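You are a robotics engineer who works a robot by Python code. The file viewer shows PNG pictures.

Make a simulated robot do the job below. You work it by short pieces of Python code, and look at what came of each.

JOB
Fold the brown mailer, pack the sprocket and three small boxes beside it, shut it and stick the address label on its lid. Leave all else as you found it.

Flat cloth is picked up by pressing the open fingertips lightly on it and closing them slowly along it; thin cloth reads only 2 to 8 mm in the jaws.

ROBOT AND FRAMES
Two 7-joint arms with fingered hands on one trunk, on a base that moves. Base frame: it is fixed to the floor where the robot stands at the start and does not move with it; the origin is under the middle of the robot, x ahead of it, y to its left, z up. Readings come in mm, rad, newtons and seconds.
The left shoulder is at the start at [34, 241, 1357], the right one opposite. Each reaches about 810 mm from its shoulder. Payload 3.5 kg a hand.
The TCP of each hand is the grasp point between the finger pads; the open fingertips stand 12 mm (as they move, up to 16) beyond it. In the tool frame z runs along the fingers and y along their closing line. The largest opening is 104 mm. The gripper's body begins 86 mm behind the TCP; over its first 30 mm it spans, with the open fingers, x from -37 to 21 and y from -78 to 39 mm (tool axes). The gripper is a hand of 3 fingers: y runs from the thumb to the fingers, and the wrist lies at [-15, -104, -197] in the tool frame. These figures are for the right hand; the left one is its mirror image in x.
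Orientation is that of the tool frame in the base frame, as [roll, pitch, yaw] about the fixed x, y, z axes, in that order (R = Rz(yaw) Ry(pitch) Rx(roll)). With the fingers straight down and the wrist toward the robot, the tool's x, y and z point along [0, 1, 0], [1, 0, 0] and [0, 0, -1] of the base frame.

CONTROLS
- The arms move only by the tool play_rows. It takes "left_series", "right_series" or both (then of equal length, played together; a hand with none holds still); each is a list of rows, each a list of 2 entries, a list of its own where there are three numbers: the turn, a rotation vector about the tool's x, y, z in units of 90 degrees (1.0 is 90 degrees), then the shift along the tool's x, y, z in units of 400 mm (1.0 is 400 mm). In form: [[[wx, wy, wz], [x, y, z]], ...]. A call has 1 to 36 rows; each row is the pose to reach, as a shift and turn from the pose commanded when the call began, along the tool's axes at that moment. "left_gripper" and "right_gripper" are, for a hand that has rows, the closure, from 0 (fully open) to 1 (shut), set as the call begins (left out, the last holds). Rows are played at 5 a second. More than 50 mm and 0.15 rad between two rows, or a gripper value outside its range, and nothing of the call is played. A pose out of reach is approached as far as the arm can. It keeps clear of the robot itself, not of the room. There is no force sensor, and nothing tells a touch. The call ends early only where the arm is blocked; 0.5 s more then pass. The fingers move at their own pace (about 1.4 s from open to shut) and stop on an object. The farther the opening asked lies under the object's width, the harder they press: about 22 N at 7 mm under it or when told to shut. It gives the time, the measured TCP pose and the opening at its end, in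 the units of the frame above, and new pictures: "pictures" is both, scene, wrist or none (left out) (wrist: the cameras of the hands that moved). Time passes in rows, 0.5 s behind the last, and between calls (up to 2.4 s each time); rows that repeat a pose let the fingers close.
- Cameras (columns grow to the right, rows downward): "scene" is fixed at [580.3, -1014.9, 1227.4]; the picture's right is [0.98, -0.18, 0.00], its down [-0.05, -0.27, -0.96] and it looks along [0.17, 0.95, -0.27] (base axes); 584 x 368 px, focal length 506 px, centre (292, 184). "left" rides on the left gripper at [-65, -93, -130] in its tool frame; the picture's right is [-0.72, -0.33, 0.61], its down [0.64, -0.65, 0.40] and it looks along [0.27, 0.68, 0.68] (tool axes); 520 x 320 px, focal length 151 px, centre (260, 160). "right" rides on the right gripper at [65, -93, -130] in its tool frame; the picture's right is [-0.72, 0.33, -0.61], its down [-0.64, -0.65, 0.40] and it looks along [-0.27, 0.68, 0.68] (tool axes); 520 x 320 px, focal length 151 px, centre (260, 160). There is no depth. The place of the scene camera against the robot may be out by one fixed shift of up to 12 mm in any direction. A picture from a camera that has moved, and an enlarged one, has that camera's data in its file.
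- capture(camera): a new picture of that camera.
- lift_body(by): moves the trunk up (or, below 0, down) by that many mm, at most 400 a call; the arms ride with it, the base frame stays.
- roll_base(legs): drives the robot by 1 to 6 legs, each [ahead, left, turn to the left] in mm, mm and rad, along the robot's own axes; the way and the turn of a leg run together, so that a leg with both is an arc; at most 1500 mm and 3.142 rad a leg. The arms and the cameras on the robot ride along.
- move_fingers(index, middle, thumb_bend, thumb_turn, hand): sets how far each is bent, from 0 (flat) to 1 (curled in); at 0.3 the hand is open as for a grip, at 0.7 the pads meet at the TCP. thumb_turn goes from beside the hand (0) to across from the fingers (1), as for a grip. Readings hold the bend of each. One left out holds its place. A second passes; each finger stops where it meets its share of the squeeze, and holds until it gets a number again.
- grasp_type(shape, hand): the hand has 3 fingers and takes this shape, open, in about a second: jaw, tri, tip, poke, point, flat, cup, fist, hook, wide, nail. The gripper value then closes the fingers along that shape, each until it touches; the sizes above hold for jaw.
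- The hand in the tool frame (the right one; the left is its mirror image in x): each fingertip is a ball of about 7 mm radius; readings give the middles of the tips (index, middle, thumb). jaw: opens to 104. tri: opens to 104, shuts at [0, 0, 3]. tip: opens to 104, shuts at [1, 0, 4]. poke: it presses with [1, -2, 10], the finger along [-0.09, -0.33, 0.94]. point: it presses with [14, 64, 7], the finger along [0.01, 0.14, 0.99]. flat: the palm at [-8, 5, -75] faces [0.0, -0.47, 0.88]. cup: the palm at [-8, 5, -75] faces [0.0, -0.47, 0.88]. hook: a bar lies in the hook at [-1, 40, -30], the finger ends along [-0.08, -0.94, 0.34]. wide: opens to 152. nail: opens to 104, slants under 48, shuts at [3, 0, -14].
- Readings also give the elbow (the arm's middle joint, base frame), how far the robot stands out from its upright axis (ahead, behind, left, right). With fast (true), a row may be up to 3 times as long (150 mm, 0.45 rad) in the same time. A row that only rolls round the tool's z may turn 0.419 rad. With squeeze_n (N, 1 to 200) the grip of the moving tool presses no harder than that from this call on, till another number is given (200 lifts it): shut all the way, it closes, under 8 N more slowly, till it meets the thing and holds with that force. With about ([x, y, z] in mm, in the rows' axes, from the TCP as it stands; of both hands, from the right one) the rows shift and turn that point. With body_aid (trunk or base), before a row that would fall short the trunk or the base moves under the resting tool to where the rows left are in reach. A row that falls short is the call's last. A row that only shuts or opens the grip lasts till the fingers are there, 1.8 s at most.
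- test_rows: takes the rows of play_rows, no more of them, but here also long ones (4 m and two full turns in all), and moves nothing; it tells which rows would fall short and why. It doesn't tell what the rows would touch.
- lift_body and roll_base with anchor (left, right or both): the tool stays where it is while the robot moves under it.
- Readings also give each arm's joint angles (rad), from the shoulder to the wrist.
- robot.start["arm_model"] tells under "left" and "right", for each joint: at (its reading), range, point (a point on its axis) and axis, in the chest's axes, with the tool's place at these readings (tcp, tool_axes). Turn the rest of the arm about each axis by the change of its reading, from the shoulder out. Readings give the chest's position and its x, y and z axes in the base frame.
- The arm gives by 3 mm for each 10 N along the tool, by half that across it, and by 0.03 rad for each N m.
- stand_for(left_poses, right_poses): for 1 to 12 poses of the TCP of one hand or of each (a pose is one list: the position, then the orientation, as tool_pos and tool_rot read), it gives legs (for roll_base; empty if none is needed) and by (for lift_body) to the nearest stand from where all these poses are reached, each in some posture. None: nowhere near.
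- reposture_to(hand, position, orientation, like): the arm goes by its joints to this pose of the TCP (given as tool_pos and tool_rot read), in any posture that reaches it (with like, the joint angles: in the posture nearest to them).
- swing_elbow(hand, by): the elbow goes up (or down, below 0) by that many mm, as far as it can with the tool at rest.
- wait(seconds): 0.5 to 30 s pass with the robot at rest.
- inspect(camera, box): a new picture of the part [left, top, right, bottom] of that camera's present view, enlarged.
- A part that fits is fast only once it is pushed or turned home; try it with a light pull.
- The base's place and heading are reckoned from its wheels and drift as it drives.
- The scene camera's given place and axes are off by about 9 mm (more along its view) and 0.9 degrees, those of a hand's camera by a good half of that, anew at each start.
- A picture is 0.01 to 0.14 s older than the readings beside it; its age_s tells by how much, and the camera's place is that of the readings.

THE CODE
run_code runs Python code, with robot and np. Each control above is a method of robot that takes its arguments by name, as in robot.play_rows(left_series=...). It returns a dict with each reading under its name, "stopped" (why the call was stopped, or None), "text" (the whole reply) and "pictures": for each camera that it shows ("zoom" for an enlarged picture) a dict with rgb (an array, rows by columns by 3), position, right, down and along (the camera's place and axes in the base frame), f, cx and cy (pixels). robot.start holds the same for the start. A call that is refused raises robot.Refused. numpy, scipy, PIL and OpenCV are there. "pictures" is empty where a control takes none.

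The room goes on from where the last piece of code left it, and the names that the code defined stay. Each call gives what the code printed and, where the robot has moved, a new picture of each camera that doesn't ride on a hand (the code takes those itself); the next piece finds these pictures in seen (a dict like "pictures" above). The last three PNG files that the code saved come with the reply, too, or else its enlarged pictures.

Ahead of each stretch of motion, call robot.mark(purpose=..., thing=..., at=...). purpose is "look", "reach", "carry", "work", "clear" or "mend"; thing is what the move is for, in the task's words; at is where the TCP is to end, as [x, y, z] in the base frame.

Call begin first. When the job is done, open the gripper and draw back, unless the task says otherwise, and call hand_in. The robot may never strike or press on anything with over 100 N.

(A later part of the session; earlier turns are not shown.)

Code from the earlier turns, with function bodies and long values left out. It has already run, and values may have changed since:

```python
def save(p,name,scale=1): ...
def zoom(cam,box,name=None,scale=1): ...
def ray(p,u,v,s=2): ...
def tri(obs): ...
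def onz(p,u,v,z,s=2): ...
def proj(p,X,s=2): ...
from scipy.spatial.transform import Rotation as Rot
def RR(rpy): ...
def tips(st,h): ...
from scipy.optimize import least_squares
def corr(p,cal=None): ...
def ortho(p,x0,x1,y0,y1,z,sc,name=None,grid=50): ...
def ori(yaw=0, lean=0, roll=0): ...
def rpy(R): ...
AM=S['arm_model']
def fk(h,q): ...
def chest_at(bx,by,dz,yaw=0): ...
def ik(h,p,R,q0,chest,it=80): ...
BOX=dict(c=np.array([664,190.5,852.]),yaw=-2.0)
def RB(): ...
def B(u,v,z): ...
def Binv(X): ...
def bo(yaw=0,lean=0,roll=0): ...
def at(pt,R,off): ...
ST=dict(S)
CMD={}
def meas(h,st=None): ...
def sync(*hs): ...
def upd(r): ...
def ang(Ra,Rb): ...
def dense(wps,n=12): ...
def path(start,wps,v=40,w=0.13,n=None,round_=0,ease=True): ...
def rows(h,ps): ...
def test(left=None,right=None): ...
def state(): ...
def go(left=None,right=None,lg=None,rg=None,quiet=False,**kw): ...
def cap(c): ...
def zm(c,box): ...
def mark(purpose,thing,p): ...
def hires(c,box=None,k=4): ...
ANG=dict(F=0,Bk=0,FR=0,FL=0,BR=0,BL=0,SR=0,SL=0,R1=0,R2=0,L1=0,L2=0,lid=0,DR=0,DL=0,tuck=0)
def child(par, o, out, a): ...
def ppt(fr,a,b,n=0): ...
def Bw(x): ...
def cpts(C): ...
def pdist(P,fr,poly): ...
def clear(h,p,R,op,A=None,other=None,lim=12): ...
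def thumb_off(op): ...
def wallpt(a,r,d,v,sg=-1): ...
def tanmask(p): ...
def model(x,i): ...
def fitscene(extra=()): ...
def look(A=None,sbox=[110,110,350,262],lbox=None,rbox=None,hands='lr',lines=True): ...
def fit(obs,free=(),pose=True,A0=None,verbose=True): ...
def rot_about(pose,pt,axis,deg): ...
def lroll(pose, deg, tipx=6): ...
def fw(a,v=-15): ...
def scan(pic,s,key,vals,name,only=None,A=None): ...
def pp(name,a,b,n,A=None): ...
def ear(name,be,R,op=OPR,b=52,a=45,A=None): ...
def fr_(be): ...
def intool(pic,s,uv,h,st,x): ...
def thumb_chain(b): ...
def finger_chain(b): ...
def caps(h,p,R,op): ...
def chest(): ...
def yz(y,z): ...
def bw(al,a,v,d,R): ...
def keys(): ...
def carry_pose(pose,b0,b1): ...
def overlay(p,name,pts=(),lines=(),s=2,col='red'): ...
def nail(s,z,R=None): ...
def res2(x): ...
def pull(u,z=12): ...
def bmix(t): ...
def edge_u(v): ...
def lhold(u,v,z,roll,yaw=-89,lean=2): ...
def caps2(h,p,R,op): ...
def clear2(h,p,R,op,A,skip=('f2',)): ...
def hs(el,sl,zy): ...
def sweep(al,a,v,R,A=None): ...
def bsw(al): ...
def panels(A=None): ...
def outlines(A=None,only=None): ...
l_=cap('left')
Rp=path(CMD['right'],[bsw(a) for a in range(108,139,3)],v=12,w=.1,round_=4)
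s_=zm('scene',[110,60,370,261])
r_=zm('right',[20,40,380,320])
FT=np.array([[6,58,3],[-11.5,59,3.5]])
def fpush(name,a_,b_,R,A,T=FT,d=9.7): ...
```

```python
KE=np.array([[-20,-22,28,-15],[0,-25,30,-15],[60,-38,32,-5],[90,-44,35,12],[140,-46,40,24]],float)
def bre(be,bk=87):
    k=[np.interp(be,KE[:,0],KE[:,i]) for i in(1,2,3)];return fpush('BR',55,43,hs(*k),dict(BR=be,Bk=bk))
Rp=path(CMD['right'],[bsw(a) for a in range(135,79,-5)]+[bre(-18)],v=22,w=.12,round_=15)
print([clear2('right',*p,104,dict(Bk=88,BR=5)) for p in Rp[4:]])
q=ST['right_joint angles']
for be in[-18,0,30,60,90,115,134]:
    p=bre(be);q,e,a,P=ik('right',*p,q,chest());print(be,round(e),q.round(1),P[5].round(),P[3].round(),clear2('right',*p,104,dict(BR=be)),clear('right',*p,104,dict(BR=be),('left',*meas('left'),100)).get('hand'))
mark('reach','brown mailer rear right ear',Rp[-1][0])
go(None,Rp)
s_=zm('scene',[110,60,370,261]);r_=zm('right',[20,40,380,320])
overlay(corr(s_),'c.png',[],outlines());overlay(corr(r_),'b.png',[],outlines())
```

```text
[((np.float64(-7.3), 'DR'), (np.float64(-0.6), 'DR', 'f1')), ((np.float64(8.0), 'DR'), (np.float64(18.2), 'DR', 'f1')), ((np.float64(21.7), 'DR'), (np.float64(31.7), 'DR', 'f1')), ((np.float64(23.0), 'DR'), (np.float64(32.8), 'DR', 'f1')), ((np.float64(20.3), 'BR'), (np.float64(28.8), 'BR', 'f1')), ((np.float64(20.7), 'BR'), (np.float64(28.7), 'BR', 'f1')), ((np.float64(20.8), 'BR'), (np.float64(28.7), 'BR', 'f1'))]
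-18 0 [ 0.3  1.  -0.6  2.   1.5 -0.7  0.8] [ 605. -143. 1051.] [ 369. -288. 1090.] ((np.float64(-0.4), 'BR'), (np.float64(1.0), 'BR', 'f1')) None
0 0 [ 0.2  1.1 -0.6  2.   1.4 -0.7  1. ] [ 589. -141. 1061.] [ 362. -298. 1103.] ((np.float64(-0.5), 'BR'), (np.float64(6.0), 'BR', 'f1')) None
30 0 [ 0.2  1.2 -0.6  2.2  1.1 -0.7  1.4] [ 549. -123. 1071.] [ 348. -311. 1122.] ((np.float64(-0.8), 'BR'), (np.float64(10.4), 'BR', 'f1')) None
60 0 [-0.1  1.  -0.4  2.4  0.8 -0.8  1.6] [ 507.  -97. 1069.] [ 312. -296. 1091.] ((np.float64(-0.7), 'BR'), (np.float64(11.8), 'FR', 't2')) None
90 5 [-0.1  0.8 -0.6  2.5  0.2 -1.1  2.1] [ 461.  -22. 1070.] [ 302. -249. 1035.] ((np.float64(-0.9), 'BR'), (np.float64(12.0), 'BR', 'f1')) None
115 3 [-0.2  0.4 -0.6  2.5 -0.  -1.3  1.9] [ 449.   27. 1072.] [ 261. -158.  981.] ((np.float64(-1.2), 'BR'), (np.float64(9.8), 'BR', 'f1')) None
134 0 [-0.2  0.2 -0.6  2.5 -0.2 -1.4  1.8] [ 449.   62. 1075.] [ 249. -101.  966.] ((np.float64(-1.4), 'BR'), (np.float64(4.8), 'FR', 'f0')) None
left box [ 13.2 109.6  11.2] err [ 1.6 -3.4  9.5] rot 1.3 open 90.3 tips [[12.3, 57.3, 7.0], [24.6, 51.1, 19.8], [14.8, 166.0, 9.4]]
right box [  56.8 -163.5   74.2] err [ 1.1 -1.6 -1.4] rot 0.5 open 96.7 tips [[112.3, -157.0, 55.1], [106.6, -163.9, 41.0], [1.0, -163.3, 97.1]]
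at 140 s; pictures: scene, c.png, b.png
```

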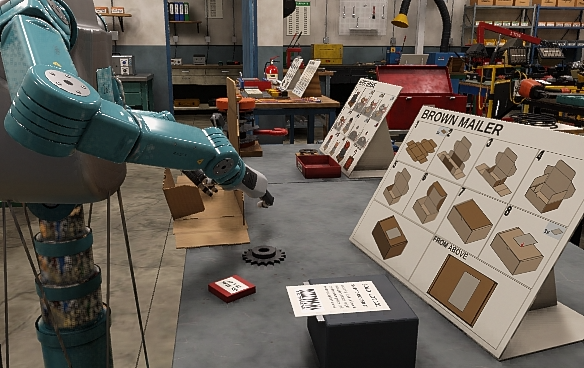

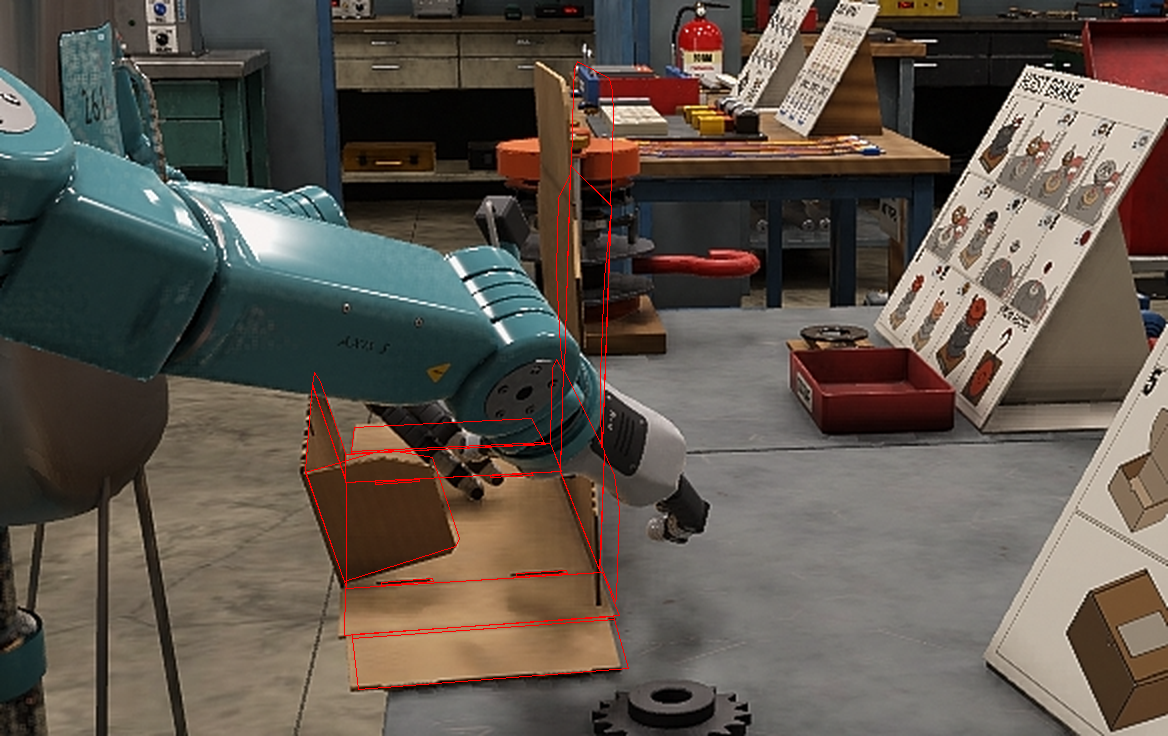

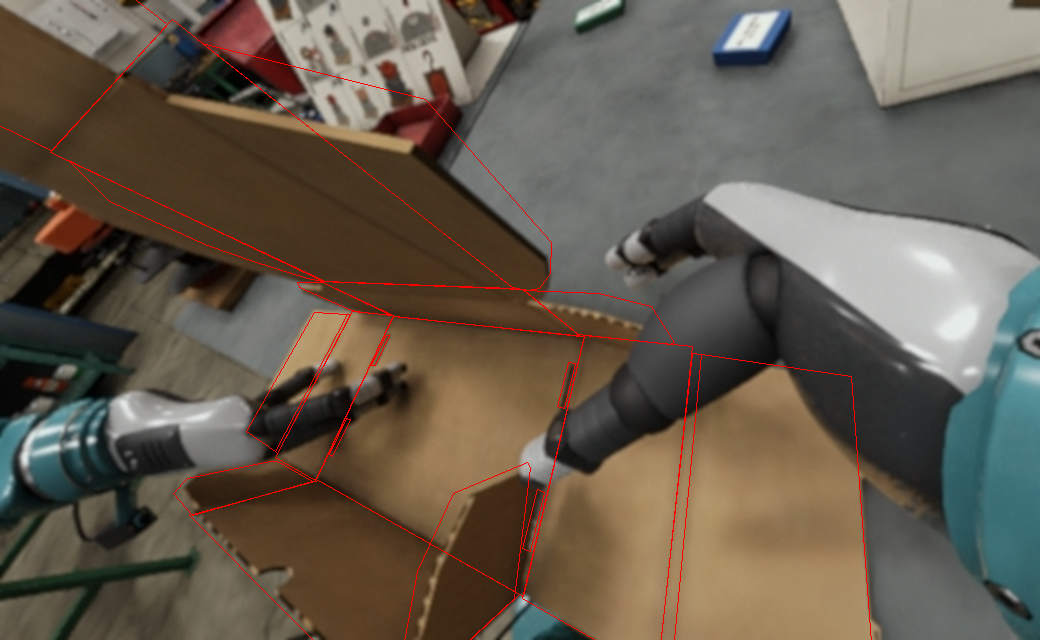

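```python
ANG.update(Bk=90.5,F=76,DR=6,FR=84)
KE=np.array([[-20,-22,28,-15],[0,-25,27,-15],[60,-40,22,-8],[90,-45,20,2],[140,-48,20,8]],float)
def bre(be):
    k=[np.interp(be,KE[:,0],KE[:,i]) for i in(1,2,3)];return fpush('BR',55,43,hs(*k),dict(BR=be,Bk=np.interp(be,[0,90,138],[91,90,87])))
q=ST['right_joint angles']
for be in[0,30,60,90,115,138]:
    p=bre(be);q,e,a,P=ik('right',*p,q,chest());print(be,round(e),q.round(1),P[5].round(),clear2('right',*p,104,dict(BR=be)))
Rp=path(CMD['right'],[bre(b) for b in range(-10,139,4)],v=13,round_=4);test(None,Rp)
mark('work','brown mailer rear right ear',Rp[-1][0])
go(None,Rp)
r_=zm('right',[20,40,380,320]);overlay(corr(r_),'b.png',[],outlines(dict(BR=136)))
```

```text
0 0 [ 0.3  1.1 -0.6  2.   1.6 -0.7  0.9] [ 589. -149. 1054.] ((np.float64(-0.9), 'BR'), (np.float64(5.9), 'BR', 'f1'))
30 0 [ 0.2  1.2 -0.6  2.1  1.4 -0.6  1.2] [ 557. -141. 1059.] ((np.float64(-0.9), 'BR'), (np.float64(10.9), 'BR', 'f1'))
60 0 [ 0.1  1.2 -0.7  2.2  1.2 -0.5  1.5] [ 523. -126. 1052.] ((np.float64(-0.9), 'BR'), (np.float64(13.4), 'BR', 'f1'))
90 0 [-0.2  0.8 -0.3  2.4  0.8 -0.8  1.7] [ 486.  -82. 1053.] ((np.float64(-1.3), 'BR'), (np.float64(12.4), 'BR', 'f1'))
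115 0 [-0.2  0.6 -0.3  2.4  0.7 -1.   1.8] [ 482.  -49. 1057.] ((np.float64(-2.2), 'BR'), (np.float64(8.8), 'BR', 'f1'))
138 0 [-0.2  0.5 -0.4  2.4  0.5 -1.1  1.8] [ 487.  -22. 1060.] ((np.float64(-3.6), 'BR'), (np.float64(3.2), 'BR', 'f1'))
every row is in reach
right fingertips at the last pose, as now bent (base frame): [[633.0, 118.0, 896.0], [621.0, 116.0, 885.0], [548.0, 153.0, 972.0]]
left box [ 13.1 109.6  11.2] err [ 1.5 -3.4  9.5] rot 1.3 open 89.6 tips [[12.2, 57.3, 7.0], [24.5, 51.1, 19.8], [14.7, 166.0, 9.4]]
right box [ -7.2 -63.4  81.1] err [0.9 0.5 0.2] rot 0.4 open 98.5 tips [[37.0, -78.9, 46.0], [24.9, -80.8, 33.8], [-46.7, -42.1, 120.4]]
at 146 s; pictures: scene, b.png
```

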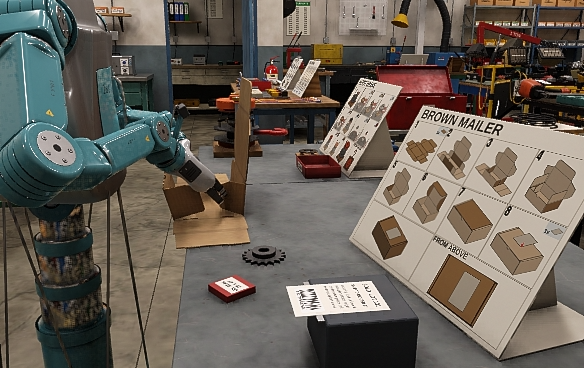

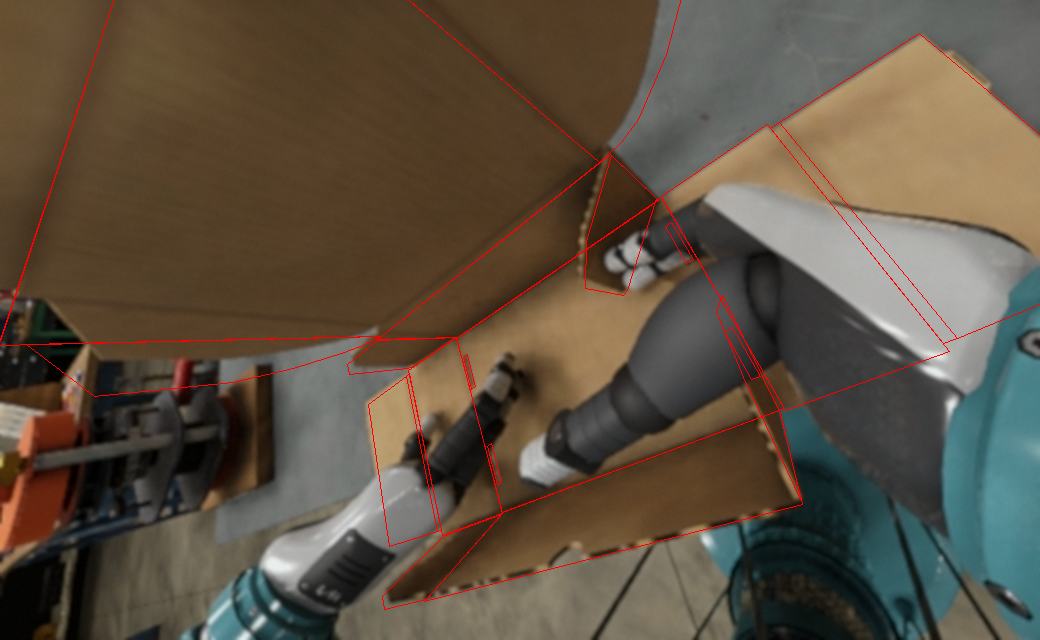

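```python
ANG.update(BR=92,DL=-15)
OPS=65;TOS=np.array([0,-40.5,3.7])
print([round(edge_u(v),1) for v in(-270,-235,-200)])
Rs=bo(45,52)
pre=at(B(-88,-252,-12),Rs,TOS)
wps=[bre(b) for b in(125,110,95)]+[(bre(85)[0]+RB()@[0,-45,18],bre(85)[1]),at(B(-75,-262,55),bo(35,45,-10),TOS),at(B(-95,-258,20),Rs,TOS),pre]
Rp=path(CMD['right'],wps,v=28,w=.14,round_=20);print(len(Rp))
print([clear2('right',*p,80,dict(BR=92),skip=('f2','t2')) for p in Rp[3:]])
q=ST['right_joint angles']
for p in Rp[::3]+Rp[-1:]: q,e,a,P=ik('right',*p,q,chest());print(round(e),q.round(1),P[5].round(),P[3].round(),(p[0]+p[1]@[65,-93,-130]).round())
test(None,Rp)
```

```text
[np.float64(-56.1), np.float64(-53.6), np.float64(-51.2)]
23
[((np.float64(32.6), 'FR'), (np.float64(41.6), 'SR', 'f1')), ((np.float64(40.8), 'FR'), (np.float64(48.7), 'SR', 'f1')), ((np.float64(41.8), 'FR'), (np.float64(54.1), 'R1', 'f1')), ((np.float64(43.9), 'FR'), (np.float64(57.4), 'DR', 'f1')), ((np.float64(47.5), 'FR'), (np.float64(57.1), 'DR', 'f1')), ((np.float64(52.4), 'FR'), (np.float64(57.1), 'DR', 'f1')), ((np.float64(58.4), 'FR'), (np.float64(57.7), 'DR', 'f1')), ((np.float64(60.5), 'DR'), (np.float64(58.8), 'DR', 'f1')), ((np.float64(62.4), 'DR'), (np.float64(60.7), 'DR', 'f1')), ((np.float64(65.2), 'DR'), (np.float64(63.5), 'DR', 'f1')), ((np.float64(60.7), 'R2'), (np.float64(67.4), 'DR', 'f1')), ((np.float64(56.4), 'R2'), (np.float64(72.4), 'DR', 'f1')), ((np.float64(52.5), 'R2'), (np.float64(69.4), 'R2', 't1')), ((np.float64(49.2), 'R2'), (np.float64(65.9), 'R2', 't1')), ((np.float64(46.5), 'R2'), (np.float64(62.7), 'R2', 't1')), ((np.float64(44.4), 'R2'), (np.float64(59.9), 'R2', 't1')), ((np.float64(33.6), 'R2'), (np.float64(49.9), 'R2', 't1')), ((np.float64(23.7), 'R2'), (np.float64(40.6), 'R2', 't1')), ((np.float64(14.4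), 'R2'), (np.float64(27.0), 'R2', 't1')), ((np.float64(16.0), 'R2'), (np.float64(23.1), 'R2', 't1'))]
0 [-0.1  0.7 -0.4  2.4  0.6 -1.   1.9] [ 484.  -36. 1059.] [ 282. -226. 1017.] [ 554.   39. 1082.]
0 [-0.3  1.1 -0.2  2.4  1.  -0.7  1.7] [ 491. -123. 1068.] [ 281. -304. 1106.] [ 552.  -41. 1093.]
0 [-0.5  0.9  0.   2.4  0.9 -0.7  1.3] [ 470. -134. 1075.] [ 235. -285. 1092.] [ 512.  -41. 1097.]
0 [-0.6  0.4  0.3  2.5  1.  -0.9  0.5] [ 442. -137. 1070.] [ 169. -176. 1024.] [ 466.  -35. 1081.]
0 [-0.6  0.3  0.4  2.5  1.1 -0.9 -0.1] [ 416. -143. 1056.] [ 138. -131. 1024.] [ 425.  -39. 1049.]
0 [-0.7  0.2  0.4  2.4  1.4 -0.8 -0.8] [ 394. -156. 1035.] [ 119. -106. 1031.] [ 395.  -54. 1007.]
0 [-0.7  0.1  0.5  2.3  1.8 -0.9 -1.5] [ 379. -175. 1010.] [ 114.  -85. 1030.] [379. -82. 960.]
0 [-0.6  0.1  0.5  1.9  2.  -1.2 -1.8] [ 388. -215.  927.] [ 148.  -96. 1007.] [ 370. -117.  894.]
0 [-0.6  0.1  0.5  1.9  2.  -1.2 -1.8] [ 391. -213.  914.] [ 153.  -96. 1004.] [ 373. -114.  881.]
every row is in reach
right fingertips at the last pose, as now bent (base frame): [[552.0, -10.0, 919.0], [565.0, -21.0, 917.0], [505.0, -68.0, 825.0]]
at 149 s; pictures: scene
```

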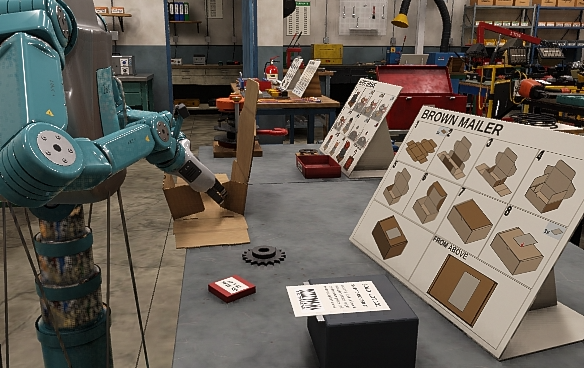

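```python
mark('reach','brown mailer right side wall',pre[0])
go(None,Rp,rg=1-OPS/104)
s_=zm('scene',[130,70,330,261]);r_=zm('right',[60,20,380,260])
overlay(corr(s_),'c.png',list(tips(ST,'right')),outlines());overlay(corr(r_),'b.png',list(tips(ST,'right')),outlines())
print(ST['right_joint angles'],ST['right_bend'],ST['left_bend'])
```

```text
left box [ 13.2 109.8  11.4] err [ 1.6 -3.2  9.7] rot 1.2 open 90.2 tips [[13.0, 57.6, 7.1], [24.7, 51.3, 19.9], [14.8, 166.4, 8.9]]
right box [ -73.3 -234.7   21.2] err [-1.   1.7 -1. ] rot 0.2 open 65.6 tips [[-58.0, -211.5, 50.3], [-46.1, -223.4, 50.0], [-89.2, -250.1, -13.0]]
[-0.134, 1.304, -1.047, 1.864, -2.381, -0.946, 2.99] [0.45, 0.45, 0.45, 0.99] [0.35, 0.3, 0.38, 0.99]
at 155 s; pictures: scene, c.png, b.png
```

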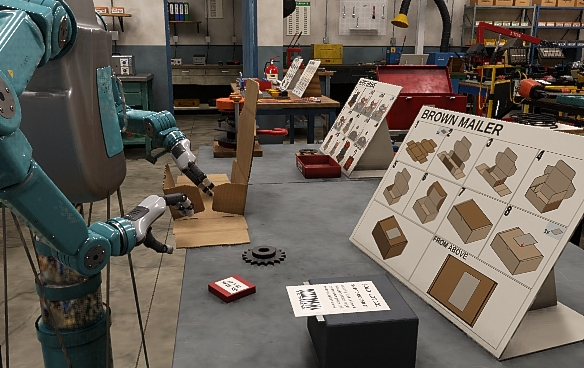

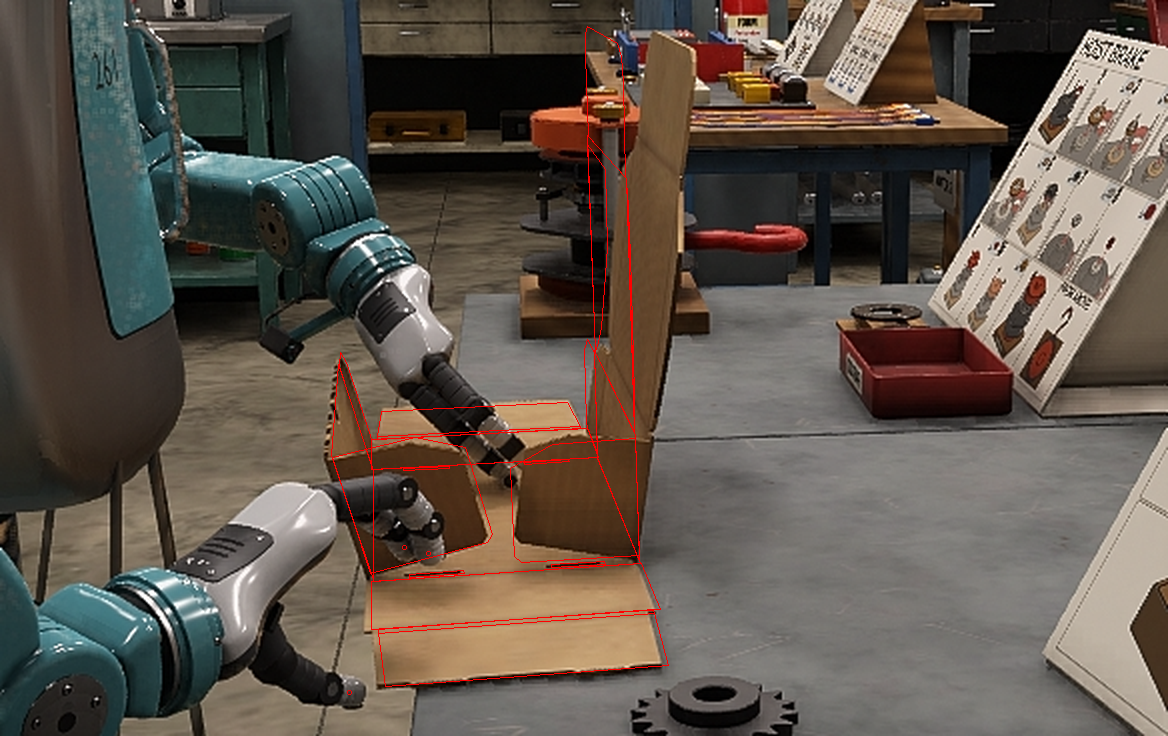

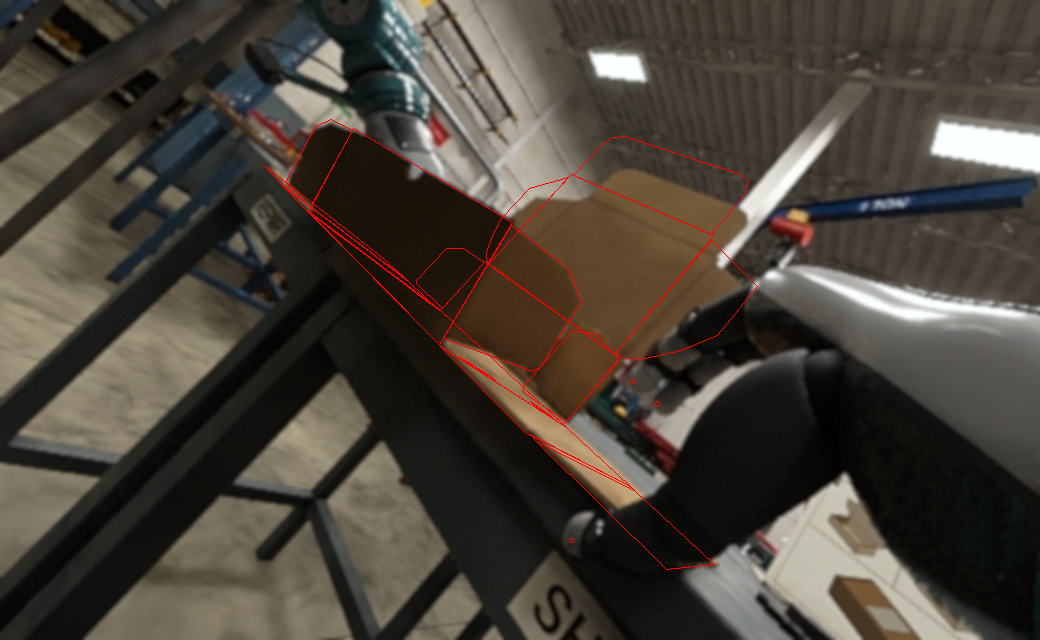

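```python
ANG.update(Bk=84,F=75.5,BR=93,FR=84)
BOX.update(c=np.array([592.5,197,852.5]),yaw=1.8)
def sidept(s,ph,r,d,u):
    k=-1 if s=='R' else 1;a=np.radians(ph)
    return B(u,k*(117+r*np.cos(a)+d*np.sin(a)),r*np.sin(a)-d*np.cos(a)-1.5)
def s1(ph):
    u=np.interp(ph,[0,6,22,70],[-64,-64,-35,-10]);yw=np.interp(ph,[0,10,70],[45,45,85])
    return at(sidept('R',ph,138,9,u),bo(yw,52),TOS)
OP3=58;FT3=np.array([[6,35.6,4],[-11,36.3,3.7]])
def s3(ph,ps,th,r=50,u=0,s='R'):
    k=1 if s=='R' else -1;R=bo(90*k,th);A={'S'+s:ph,s+'1':ps/2,s+'2':ps/2};T=FT3*[k,1,1]
    fr=panels(A)[s+'2'][0];X=Bw(ppt(fr,r,0,-8.7))+RB()@[u,0,-1.5]
    return at(X,R,T.mean(0)),A
for ph in[0,6,15,30,50,68]: print(ph,clear2('right',*s1(ph),65,dict(SR=ph),skip=('t2',)))
S3=[(42,0,57),(60,0,57),(75,0,57),(90,0,55),(91,25,52),(91,50,45),(91,75,30),(90,95,18),(89,115,11),(88,130,8)]
for k in S3:
    p,A=s3(*k);print(k,clear2('right',*p,OP3,A),Binv(p[0]+p[1]@[0,-36.5,4]))
P1_=path(CMD['right'],[at(B(-66,-253,-14),Rs,TOS)]+[s1(a) for a in range(0,69,4)],v=13,round_=3)
LOOP=[at(B(-5,-262,98),bo(90,55),TOS),at(B(0,-288,60),bo(90,57),TOS),(s3(36,0,57)[0])]
P2_=path(P1_[-1],LOOP,v=28,round_=15)
P3_=path(P2_[-1],[s3(*k)[0] for k in S3],v=13,w=.1,round_=10)
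print(len(P1_),len(P2_),len(P3_),[clear2('right',*p,OP3,dict(SR=46)) for p in P2_]);test(None,P1_+P2_+P3_)
```

```text
0 ((np.float64(-5.4), 'R2'), (np.float64(-2.6), 'R2', 't1'))
6 ((np.float64(-4.9), 'R2'), (np.float64(-2.6), 'R2', 't1'))
15 ((np.float64(-5.9), 'R2'), (np.float64(-10.0), 'R2', 't1'))
30 ((np.float64(-1.2), 'R2'), (np.float64(-3.9), 'R2', 't1'))
50 ((np.float64(-1.8), 'R2'), (np.float64(4.9), 'R2', 't1'))
68 ((np.float64(-2.3), 'R2'), (np.float64(11.1), 'R2', 't1'))
(42, 0, 57) ((np.float64(-7.3), 'R2'), (np.float64(-9.0), 'R2', 'f1')) [  -2.5 -262.9   21.9]
(60, 0, 57) ((np.float64(-5.9), 'R2'), (np.float64(-7.6), 'R2', 'f1')) [  -2.5 -231.6   50.7]
(75, 0, 57) ((np.float64(-2.3), 'R2'), (np.float64(-4.0), 'R2', 'f1')) [  -2.5 -199.8   66.3]
(90, 0, 55) ((np.float64(-1.6), 'R2'), (np.float64(-0.9), 'R2', 'f1')) [  -2.5 -167.1   74.6]
(91, 25, 52) ((np.float64(-2.4), 'R2'), (np.float64(4.2), 'R2', 'f1')) [  -2.5 -144.6   75.4]
(91, 50, 45) ((np.float64(-2.9), 'R2'), (np.float64(3.8), 'SR', 't2')) [  -2.5 -130.7   70.3]
(91, 75, 30) ((np.float64(-3.2), 'R2'), (np.float64(1.2), 'SR', 't2')) [  -2.5 -128.1   66.9]
(90, 95, 18) ((np.float64(-3.3), 'R2'), (np.float64(2.8), 'SR', 't2')) [  -2.5 -130.9   63.8]
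(89, 115, 11) ((np.float64(-3.2), 'R2'), (np.float64(6.2), 'SR', 't2')) [  -2.5 -135.3   54.9]
(88, 130, 8) ((np.float64(-3.0), 'R2'), (np.float64(11.0), 'R2', 'f1')) [  -2.5 -141.4   46.5]
17 8 21 [((np.float64(78.5), 'DR'), (np.float64(13.2), 'R2', 't1')), ((np.float64(74.4), 'R2'), (np.float64(-3.0), 'R2', 't2')), ((np.float64(52.3), 'R2'), (np.float64(1.7), 'R2', 't2')), ((np.float64(33.2), 'R2'), (np.float64(27.4), 'R2', 't2')), ((np.float64(13.2), 'R2'), (np.float64(26.9), 'R2', 'f1')), ((np.float64(4.5), 'R2'), (np.float64(9.0), 'R2', 'f1')), ((np.float64(7.9), 'R2'), (np.float64(6.2), 'R2', 'f1')), ((np.float64(14.4), 'R2'), (np.float64(6.0), 'table', 't2'))]
right hand would fall short: row 7, 8, 9, 10, 11, 12, 13, 14, 15, 16, 17, 18, 19, 20, 21, 22, 23, 24, 25, 26, 27, 28, 29, 30, 31, 32, 33, 34, 35, 36 (row 7: joint 3, 7 at its end (1 is at the shoulder); short by 10.0 mm and 0.052 rad; another posture of the arm reaches the last pose; with body_aid the robot looks for a place from which the rows are in reach)
right fingertips at the last pose, as now bent (base frame): [[587.0, 131.0, 909.0], [604.0, 131.0, 909.0], [595.0, 51.0, 898.0]]
at 157 s; pictures: scene
```

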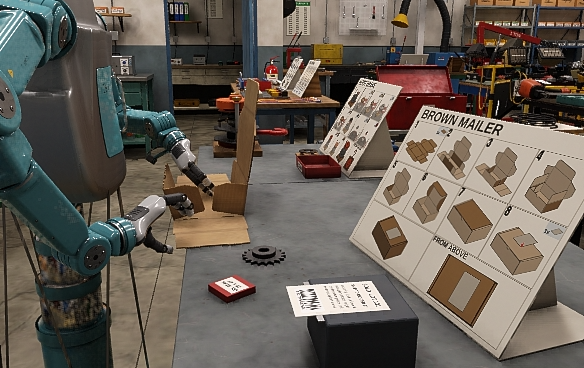

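```python
def selfmotion(h,q,step,n=40):
    q=np.array(q,float);x0,R0_,_,_=fk(h,q);out=[];prev=None;cp,cR=chest()
    for i in range(n):
        for _ in range(4):
            x,Rx,P,A=fk(h,q);J=np.vstack([np.cross(A,x-P).T/300,A.T])
            q+=np.linalg.pinv(J)@np.r_[(x0-x)/300,Rot.from_matrix(R0_@Rx.T).as_rotvec()]
        nv=np.linalg.svd(J)[2][-1]
        nv=nv*np.sign(nv@prev) if prev is not None else nv*np.sign(nv[2])*np.sign(step);prev=nv
        out.append((q.copy(),P[3]@cR.T+cp));q=q+nv*abs(step)
    return out
for st_ in(.25,-.25):
    for q,e in selfmotion('right',ST['right_joint angles'],st_,22)[::2]: print(q.round(2).tolist(),e.round())
    print()
print(ST['right_elbow'])
```

```text
[-0.13, 1.3, -1.05, 1.86, -2.38, -0.95, 2.99] [ 304. -326. 1154.]
[-0.41, 1.23, -0.69, 1.86, -2.53, -0.87, 3.1] [ 276. -321. 1144.]
[-0.61, 1.11, -0.39, 1.86, -2.76, -0.8, 3.29] [ 240. -308. 1130.]
[-0.7, 0.94, -0.17, 1.86, -3.07, -0.76, 3.55] [ 204. -285. 1110.]
[-0.72, 0.76, -0.01, 1.86, -3.4, -0.77, 3.82] [ 174. -252. 1087.]
[-0.71, 0.57, 0.15, 1.86, -3.73, -0.86, 4.09] [ 152. -209. 1060.]
[-0.65, 0.34, 0.31, 1.86, -4.02, -1.03, 4.32] [ 142. -154. 1031.]
[-0.55, 0.11, 0.5, 1.86, -4.28, -1.26, 4.48] [ 154.  -90. 1002.]
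[-0.39, -0.11, 0.72, 1.86, -4.49, -1.53, 4.57] [189. -28. 980.]
[-0.19, -0.29, 0.97, 1.86, -4.67, -1.81, 4.61] [242.  19. 969.]
[0.04, -0.39, 1.25, 1.86, -4.86, -2.07, 4.59] [303.  49. 969.]

[-0.13, 1.3, -1.05, 1.86, -2.38, -0.95, 2.99] [ 304. -326. 1154.]
[0.17, 1.33, -1.41, 1.86, -2.28, -1.01, 2.92] [ 326. -328. 1159.]
[0.49, 1.33, -1.78, 1.86, -2.2, -1.07, 2.86] [ 346. -328. 1164.]
[0.8, 1.3, -2.15, 1.86, -2.11, -1.15, 2.8] [ 370. -325. 1168.]
[1.08, 1.21, -2.51, 1.86, -2.0, -1.26, 2.74] [ 402. -318. 1172.]
[1.27, 1.04, -2.85, 1.86, -1.85, -1.45, 2.67] [ 450. -297. 1173.]
[1.34, 0.79, -3.11, 1.86, -1.67, -1.72, 2.62] [ 505. -254. 1165.]
[1.32, 0.52, -3.32, 1.86, -1.47, -2.01, 2.62] [ 546. -194. 1144.]
[1.24, 0.26, -3.51, 1.86, -1.23, -2.29, 2.69] [ 563. -128. 1116.]
[1.14, 0.06, -3.68, 1.86, -0.94, -2.51, 2.86] [ 558.  -71. 1087.]
[1.04, -0.08, -3.83, 1.86, -0.6, -2.64, 3.11] [ 542.  -32. 1064.]

[306.6, -323.8, 1153.6]
at 157 s; pictures: none, as the robot has not moved
```

```python
def fkw(h,q):
    cp,cR=chest();x,R,P,A=fk(h,q);return cR@x+cp,cR@R,P@cR.T+cp
q0=np.array(ST['right_joint angles']);p0,R0c,_=fkw('right',q0);print(p0-meas('right')[0])
def f(q):
    p,R,P=fkw('right',q);N,Pt,Rr=cpts(caps('right',p,R,65));Pb=Binv(Pt)
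    d=np.hypot(np.maximum(Pb[:,2]-0,0),np.maximum(505-Pt[:,0],0))-Rr
    return np.r_[(p-p0)/100,Rot.from_matrix(R0c.T@R).as_rotvec()*1.5,(q[5]+.1)*30,max(0,35-d.min()),max(0,q[6]-2.85)*20,max(0,(Pt[:,1]+Rr).max()+15)/10,(q-q0)*.2]
q1=least_squares(f,q0).x;p1,R1,P=fkw('right',q1);print(q1.round(2).tolist(),p1,np.degrees(ang(R1,R0c)),P[5],P[3],Binv(p1+R1@TOS),clear2('right',p1,R1,65,{}))
c0=CMD['right'];Rp=path(c0,[(c0[0]+[-25,-25,10],c0[1]),(p1,R1)],v=30,round_=15)
print([clear2('right',*p,65,{},skip=('t2',)) for p in Rp]);test(None,Rp)
```

```text
[ 0.3 -0.7  0.6]
[-1.06, 0.99, 0.2, 2.36, -2.26, -0.1, 2.85] [540.5 -51.7 920.3] 22.4911222406441 [ 385.6 -172.4 1027.5] [ 178.7 -299.6 1166.4] [ -86.  -264.8   42.3] ((np.float64(78.7), 'R2'), (np.float64(37.0), 'R2', 't2'))
[((np.float64(15.2), 'R2'), (np.float64(28.2), 'R2', 't1')), ((np.float64(30.5), 'R2'), (np.float64(45.7), 'R2', 't1')), ((np.float64(26.3), 'R2'), (np.float64(43.5), 'R2', 't1')), ((np.float64(26.9), 'R2'), (np.float64(45.1), 'R2', 't1')), ((np.float64(32.7), 'R2'), (np.float64(50.7), 'R2', 't1')), ((np.float64(37.0), 'R2'), (np.float64(54.7), 'R2', 't1'))]
every row is in reach
right fingertips at the last pose, as now bent (base frame): [[567.0, -27.0, 937.0], [576.0, -41.0, 938.0], [515.0, -71.0, 894.0]]
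at 159 s; pictures: scene
```

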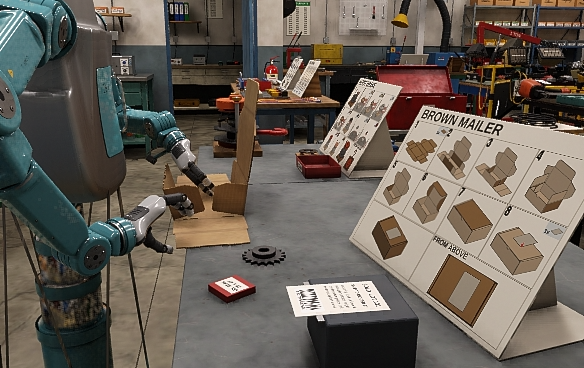

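```python
p1=p1+[-20,-12,5]
Rp=path(c0,[(c0[0]+[-22,-20,10],c0[1]),(p1,R1)],v=30,round_=15)
mark('mend','right wrist, unwind it',p1)
go(None,Rp);qa=np.array(ST['right_joint angles']);print(qa.tolist())
qb=qa.copy();qb[4]+=np.pi;qb[5]*=-1;qb[6]-=np.pi
def jl(h,qa,qb,op=65):
    for t in np.linspace(0,1,9):
        p,R,P=fkw(h,qa+(qb-qa)*t);print(p.round(),clear2(h,p,R,op,{},skip=('t2',)),(p+R@[65 if h=='right' else -65,-93,-130]).round())
jl('right',qa,qb)
```

```text
left box [ 13.8 109.3  11.2] err [ 1.6 -3.7  9.5] rot 1.3 open 89.4 tips [[13.8, 57.6, 6.7], [25.4, 50.9, 19.9], [14.6, 167.1, 9.4]]
right box [ -79.6 -258.5   71.4] err [ 0.6 -0.2 -1.4] rot 0.3 open 65.6 tips [[-53.4, -234.4, 90.2], [-44.3, -248.6, 90.4], [-106.1, -276.1, 46.0]]
[-0.241, 1.672, -1.04, 2.365, -1.641, -0.826, 2.405]
[519. -64. 924.] ((np.float64(50.9), 'R2'), (np.float64(70.2), 'R2', 't1')) [359. -94. 979.]
[485. -95. 866.] ((np.float64(74.0), 'R2'), (np.float64(14.4), 'R2', 'f2')) [ 342. -110.  961.]
[ 432. -104.  834.] ((np.float64(128.3), 'R2'), (np.float64(43.4), 'R2', 'f1')) [ 317. -122.  962.]
[383. -88. 831.] ((np.float64(167.9), 'R2'), (np.float64(87.0), 'R2', 'f0')) [ 297. -127.  975.]
[357. -56. 849.] ((np.float64(186.0), 'R2'), (np.float64(111.7), 'SR', 'f0')) [ 288. -126.  991.]
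[363. -22. 879.] ((np.float64(177.9), 'R2'), (np.float64(105.0), 'F', 'f0')) [ 289. -119. 1001.]
[403.  -3. 908.] ((np.float64(139.4), 'SR'), (np.float64(70.0), 'F', 'f1')) [ 302. -106. 1002.]
[462. -14. 925.] ((np.float64(92.2), 'R2'), (np.float64(59.9), 'FR', 'f2')) [326. -94. 995.]
[519. -64. 924.] ((np.float64(51.0), 'R2'), (np.float64(70.2), 'R2', 't1')) [359. -94. 979.]
at 161 s; pictures: scene
```

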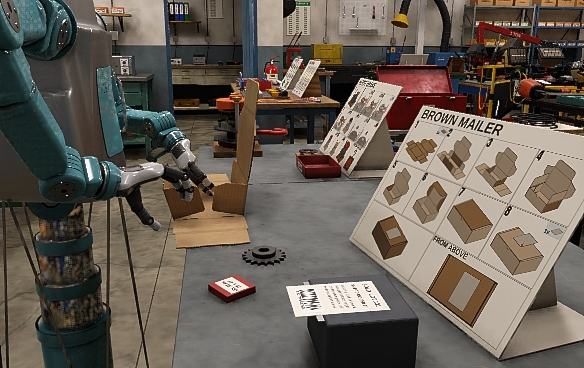

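```python
lo,hi=np.array(AM['right']['range']).T
for q,e in selfmotion('right',qa,.3,34)[::2]:
    cands=[]
    for fl in(0,1):
        z=q.copy()
        if fl: z[4]+=np.pi;z[5]*=-1;z[6]+=np.pi
        z[[4,6]]=(z[[4,6]]+np.pi)%(2*np.pi)-np.pi;cands.append(z)
    for z in cands:
        if (z>lo).all() and (z<hi).all() and z[4]>-.5:
            Ps=[fkw('right',qa+(z-qa)*t) for t in np.linspace(0,1,11)]
            dev=max(np.linalg.norm(p[0]-Ps[0][0]) for p in Ps);sink=Ps[0][0][2]-min(p[0][2] for p in Ps)
            cl=min(min(c[0][0],c[1][0]) for c in[clear2('right',p[0],p[1],65,{}) for p in Ps])
            print(z.round(2).tolist(),e.round(),'dev',round(dev),'sink',round(sink),'clear',cl,'maxy',round(max(p[0][1] for p in Ps)))
```

```text
[-0.24, 1.67, -1.04, 2.37, 1.5, 0.83, -0.74] [ 329. -345. 1258.] dev 179 sink 95 clear 22.9 maxy -3
[-0.68, 1.72, -0.64, 2.37, 1.53, 0.9, -0.74] [ 349. -343. 1262.] dev 187 sink 95 clear 23.2 maxy 0
[-1.08, 1.9, -0.35, 2.37, 1.6, 1.11, -0.74] [ 404. -330. 1268.] dev 208 sink 93 clear 19.9 maxy 3
at 161 s; pictures: none, as the robot has not moved
```

```python
def opts(h,qa,qs,step,n=30,op=65):
  lo,hi=np.array(AM[h]['range']).T
  for q,e in selfmotion(h,qs,step,n)[::2]:
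    print('same branch',q.round(2).tolist(),e.round())
    for fl in(0,1):
        z=q.copy()
        if fl: z[4]+=np.pi;z[5]*=-1;z[6]+=np.pi
        z[[4,6]]=(z[[4,6]]+np.pi)%(2*np.pi)-np.pi
        if (z>lo).all() and (z<hi).all() and z[4]>-.5:
            Ps=[fkw(h,qa+(z-qa)*t) for t in np.linspace(0,1,11)]
            dev=max(np.linalg.norm(p[0]-Ps[0][0]) for p in Ps);sink=Ps[0][0][2]-min(p[0][2] for p in Ps)
            cl=min(min(c[0][0],c[1][0]) for c in[clear2(h,p[0],p[1],op,{}) for p in Ps])
            print('      ->',z.round(2).tolist(),'dev',round(dev),'sink',round(sink),'clear',cl,'maxy',round(max(p[0][1] for p in Ps)))
opts('right',qa,qa,-.3)
```

```text
same branch [-0.24, 1.67, -1.04, 2.37, -1.64, -0.83, 2.4] [ 329. -345. 1258.]
      -> [-0.24, 1.67, -1.04, 2.37, 1.5, 0.83, -0.74] dev 179 sink 95 clear 22.9 maxy -3
same branch [0.19, 1.66, -1.45, 2.36, -1.66, -0.78, 2.41] [ 317. -345. 1256.]
      -> [0.19, 1.66, -1.45, 2.36, 1.48, 0.78, -0.73] dev 175 sink 94 clear 19.8 maxy -7
same branch [0.63, 1.66, -1.86, 2.36, -1.68, -0.74, 2.42] [ 306. -345. 1253.]
      -> [0.63, 1.66, -1.86, 2.36, 1.47, 0.74, -0.73] dev 170 sink 93 clear 17.3 maxy -11
same branch [1.06, 1.69, -2.27, 2.37, -1.7, -0.69, 2.43] [ 292. -345. 1250.]
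      -> [1.06, 1.69, -2.27, 2.37, 1.44, 0.69, -0.72] dev 165 sink 93 clear 15.0 maxy -18
same branch [1.49, 1.77, -2.64, 2.37, -1.76, -0.57, 2.46] [ 263. -341. 1240.]
same branch [1.79, 1.98, -2.82, 2.37, -1.98, -0.35, 2.62] [ 207. -324. 1216.]
same branch [1.9, 2.13, -2.83, 2.37, -2.38, -0.21, 2.97] [ 171. -305. 1195.]
same branch [1.94, 2.2, -2.83, 2.37, -2.81, -0.16, 3.38] [ 156. -292. 1183.]
same branch [1.97, 2.26, -2.82, 2.37, -3.24, -0.15, 3.79] [ 145. -282. 1174.]
same branch [2.0, 2.32, -2.81, 2.37, -3.66, -0.17, 4.2] [ 134. -271. 1164.]
same branch [2.05, 2.42, -2.79, 2.37, -4.09, -0.25, 4.6] [ 119. -251. 1148.]
same branch [2.16, 2.64, -2.74, 2.37, -4.45, -0.47, 4.9] [  97. -201. 1111.]
same branch [2.33, 2.96, -2.61, 2.37, -4.65, -0.85, 5.0] [  95. -114. 1056.]
same branch [2.55, 3.27, -2.43, 2.37, -4.78, -1.26, 4.99] [ 136.  -26. 1010.]
same branch [2.82, 3.51, -2.18, 2.37, -4.9, -1.63, 4.95] [208.  42. 985.]
at 161 s; pictures: none, as the robot has not moved
```

```python
pm,Rm=meas('right');qs,e,a,P=ik('right',pm,Rm,[-.9,.6,.3,2.36,1.4,-.5,-.9],chest());print(qs.round(2).tolist(),e,a)
for st_ in(.25,-.25):
  for z,e in selfmotion('right',qs,st_,16)[::2]:
    Ps=[fkw('right',qa+(z-qa)*t) for t in np.linspace(0,1,11)]
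    dev=max(np.linalg.norm(p[0]-Ps[0][0]) for p in Ps);sink=Ps[0][0][2]-min(p[0][2] for p in Ps)
    cl=min(min(c[0][0],c[1][0]) for c in[clear2('right',p[0],p[1],65,{}) for p in Ps])
    print(z.round(2).tolist(),e.round(),'dev',round(dev),'sink',round(sink),'clear',cl,'maxy',round(max(p[0][1] for p in Ps)))
```

```text
[-0.75, 0.09, 0.58, 2.36, 1.58, -0.97, -1.28] 0.006145723781667941 0.001654080420248255
[-0.75, 0.09, 0.58, 2.36, 1.58, -0.97, -1.28] [ 104.  -86. 1039.] dev 99 sink 90 clear -9.0 maxy -45
[-0.56, -0.16, 0.74, 2.36, 1.48, -1.31, -1.29] [ 146.  -15. 1004.] dev 125 sink 68 clear -7.0 maxy -62
[-0.32, -0.36, 0.95, 2.36, 1.38, -1.62, -1.34] [207.  41. 985.] dev 172 sink 42 clear 21.1 maxy -64
[-0.06, -0.49, 1.2, 2.36, 1.27, -1.91, -1.41] [277.  76. 981.] dev 235 sink 16 clear 44.0 maxy -64
[0.22, -0.55, 1.47, 2.36, 1.14, -2.16, -1.52] [347.  91. 988.] dev 306 sink 4 clear 49.5 maxy -64
[0.49, -0.54, 1.73, 2.36, 0.95, -2.37, -1.68] [ 411.   90. 1005.] dev 376 sink 0 clear 49.5 maxy -64
[0.72, -0.49, 1.95, 2.36, 0.7, -2.54, -1.91] [ 464.   77. 1026.] dev 438 sink 0 clear 49.5 maxy -64
[0.89, -0.41, 2.11, 2.36, 0.4, -2.63, -2.2] [ 504.   58. 1048.] dev 487 sink 0 clear 49.5 maxy -64
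[-0.75, 0.09, 0.58, 2.36, 1.58, -0.97, -1.28] [ 104.  -86. 1039.] dev 99 sink 90 clear -9.0 maxy -45
[-0.9, 0.36, 0.45, 2.36, 1.72, -0.64, -1.32] [  92. -163. 1084.] dev 103 sink 102 clear -9.0 maxy -24
[-1.03, 0.61, 0.37, 2.36, 1.94, -0.36, -1.47] [ 106. -225. 1127.] dev 120 sink 111 clear -10.0 maxy -8
[-1.09, 0.75, 0.34, 2.36, 2.27, -0.22, -1.76] [ 124. -257. 1151.] dev 139 sink 116 clear -7.3 maxy 5
[-1.13, 0.82, 0.32, 2.36, 2.63, -0.17, -2.09] [ 136. -272. 1163.] dev 155 sink 120 clear -8.4 maxy 16
[-1.15, 0.87, 0.31, 2.36, 2.99, -0.15, -2.43] [ 145. -281. 1172.] dev 169 sink 123 clear -9.0 maxy 25
[-1.18, 0.92, 0.31, 2.36, 3.35, -0.15, -2.78] [ 153. -290. 1179.] dev 183 sink 124 clear -0.3 maxy 33
[-1.21, 0.97, 0.3, 2.36, 3.7, -0.17, -3.12] [ 164. -298. 1187.] dev 198 sink 126 clear 5.4 maxy 40
at 161 s; pictures: none, as the robot has not moved
```

```python
def flipcheck(h,qa,tg,seed,op=65):
    z,e,a,P=ik(h,*tg,seed,chest(),it=8) if False else ik(h,*tg,seed,chest())
    return z
def near_ik(h,tg,seed):
    q=np.array(seed,float);cp,cR=chest();pt=cR.T@(tg[0]-cp);Rt=cR.T@tg[1]
    for _ in range(60):
        x,Rx,P,A=fk(h,q);J=np.vstack([np.cross(A,x-P).T/300,A.T]);e=np.r_[(pt-x)/300,Rot.from_matrix(Rt@Rx.T).as_rotvec()]
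        q+=np.clip(J.T@np.linalg.solve(J@J.T+1e-3*np.eye(6),e),-.1,.1)
    return q
def jcheck(h,qa,z,op=65):
    Ps=[fkw(h,qa+(z-qa)*t) for t in np.linspace(0,1,15)];a,b=Ps[0][0],Ps[-1][0]
    dev=max(np.linalg.norm(p[0]-(a+(b-a)*np.clip((p[0]-a)@(b-a)/((b-a)@(b-a)),0,1))) for p in Ps);sink=min(a[2],b[2])-min(p[0][2] for p in Ps)
    cl=min(min(c[0][0],c[1][0]) for c in[clear2(h,p[0],p[1],op,{}) for p in Ps]);my=max((cpts(caps(h,p[0],p[1],op))[1][:,1][cpts(caps(h,p[0],p[1],op))[1][:,0]<440]).max(initial=-999) for p in Ps)
    print(z.round(2).tolist(),'dev',round(dev),'sink',round(sink),'clear',cl,'maxy near torso',round(my))
for d in[(-35,-45,0),(-40,-60,-20),(-45,-70,-35)]:
  for seed in([-0.13,1.3,-1.05,1.86,.76,.95,-.15],[-0.6,1.1,-.39,1.86,.38,.8,.15]):
    tg=(pre[0]+d,pre[1]);z=near_ik('right',tg,seed);print(d,end=' ');jcheck('right',qa,z)
```

```text
(-35, -45, 0) [-0.22, 1.39, -1.08, 1.79, 0.74, 1.14, -0.12] dev 169 sink 93 clear 4.3 maxy near torso -14
(-35, -45, 0) [-0.78, 1.2, -0.32, 1.79, 0.43, 1.0, 0.12] dev 138 sink 96 clear -1.9 maxy near torso -9
(-40, -60, -20) [-0.21, 1.33, -1.08, 1.67, 0.69, 1.19, -0.07] dev 165 sink 85 clear 2.6 maxy near torso -27
(-40, -60, -20) [-0.71, 1.15, -0.37, 1.67, 0.36, 1.06, 0.18] dev 129 sink 89 clear -6.0 maxy near torso -24
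(-45, -70, -35) [-0.21, 1.29, -1.09, 1.57, 0.66, 1.23, -0.03] dev 161 sink 78 clear 3.2 maxy near torso -36
(-45, -70, -35) [-0.67, 1.11, -0.4, 1.57, 0.32, 1.11, 0.22] dev 123 sink 84 clear -7.3 maxy near torso -33
at 161 s; pictures: none, as the robot has not moved
```

```python
def s1(ph):
    u=np.interp(ph,[0,6,22,70],[-65,-65,-35,-10]);yw=np.interp(ph,[0,10,70],[55,55,85])
    return at(sidept('R',ph,138,9,u),bo(yw,50),TOS)
pre=at(B(-88,-262,-12),bo(55,50),TOS)
tail=[pre]+[s1(a) for a in(0,10,25,45,68)]+LOOP+[s3(*k)[0] for k in S3]
for nm,w in dict(a=[(np.array([545,-90,945.]),bo(50,5))],b=[(np.array([560,-90,945.]),bo(70,10))],c=[(np.array([560,-90,950.]),bo(45,-5)),(np.array([560,-80,940.]),bo(85,5))],
                 d=[(np.array([545,-80,935.]),bo(75,20))],e=[(np.array([545,-80,935.]),bo(90,25))]).items():
    print(nm,end=' ');test(None,w+[at(B(-95,-265,25),bo(60,45),TOS)]+tail)
```

```text
a every row is in reach
right fingertips at the last pose, as now bent (base frame): [[587.0, 131.0, 909.0], [604.0, 131.0, 909.0], [595.0, 51.0, 898.0]]
b right hand would fall short: row 1, 2, 3, 4, 5, 6, 7, 8, 9, 10, 11, 12, 13, 14, 15, 16, 17, 18, 19, 20, 21 (row 1: joint 2, 7 at its end (1 is at the shoulder); short by 4.0 mm and 0.052 rad; another posture of the arm reaches the last pose; with body_aid the robot looks for a place from which the rows are in reach)
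right fingertips at the last pose, as now bent (base frame): [[587.0, 131.0, 909.0], [604.0, 131.0, 909.0], [595.0, 51.0, 898.0]]
c every row is in reach
right fingertips at the last pose, as now bent (base frame): [[587.0, 131.0, 909.0], [604.0, 131.0, 909.0], [595.0, 51.0, 898.0]]
d right hand would fall short: row 2, 3, 4, 5, 6, 7, 8, 9, 10, 11, 12, 13, 14, 15, 16, 17, 18, 19, 20, 21 (row 2: joint 1, 7 at its end (1 is at the shoulder); short by 9.0 mm and 0.087 rad; another posture of the arm reaches the last pose; with body_aid the robot looks for a place from which the rows are in reach)
right fingertips at the last pose, as now bent (base frame): [[587.0, 131.0, 909.0], [604.0, 131.0, 909.0], [595.0, 51.0, 898.0]]
e right hand would fall short: row 1, 2, 3, 4, 5, 6, 7, 8, 9, 10, 11, 12, 13, 14, 15, 16, 17, 18, 19, 20, 21 (row 1: joint 2, 7 at its end (1 is at the shoulder); short by 5.0 mm and 0.122 rad; another posture of the arm reaches the last pose; with body_aid the robot looks for a place from which the rows are in reach)
right fingertips at the last pose, as now bent (base frame): [[587.0, 131.0, 909.0], [604.0, 131.0, 909.0], [595.0, 51.0, 898.0]]
at 164 s; pictures: scene
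```

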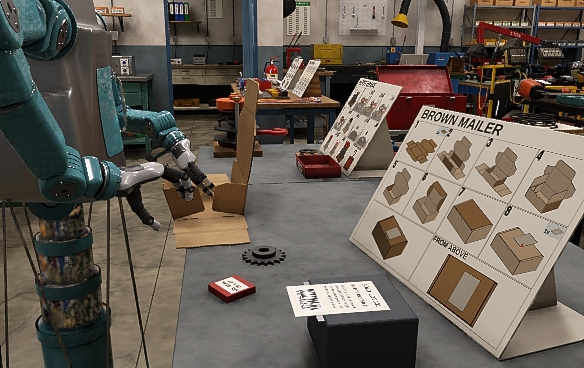

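```python
mark('mend','right wrist, unwind it',[545,-90,945])
go(None,path(CMD['right'],[(np.array([545,-90,945.]),bo(50,3))],v=30,w=.12));print(ST['right_joint angles'])
Rp=path(CMD['right'],[at(B(-97,-267,25),bo(60,42),TOS),pre],v=30,w=.12,round_=10)
print([clear2('right',*p,65,{},skip=('t2',))[0][0] for p in Rp]);test(None,Rp+tail)
```

```text
left box [ 13.7 109.3  11.3] err [ 1.5 -3.7  9.6] rot 1.4 open 90.6 tips [[13.9, 57.6, 6.9], [25.5, 50.9, 20.0], [15.0, 166.2, 8.3]]
right box [ -56.4 -287.2   90.3] err [ 0.1 -1.8 -2.2] rot 0.5 open 65.6 tips [[-35.1, -253.0, 89.2], [-22.3, -264.1, 88.9], [-82.6, -317.9, 84.3]]
[-0.288, 2.059, -0.511, 2.419, -1.051, -0.115, 2.295]
[np.float64(80.6), np.float64(70.2), np.float64(59.6), np.float64(49.6), np.float64(40.9), np.float64(33.8), np.float64(26.8), np.float64(11.2), np.float64(10.2)]
every row is in reach
right fingertips at the last pose, as now bent (base frame): [[587.0, 131.0, 909.0], [604.0, 131.0, 909.0], [595.0, 51.0, 898.0]]
at 166 s; pictures: scene
```

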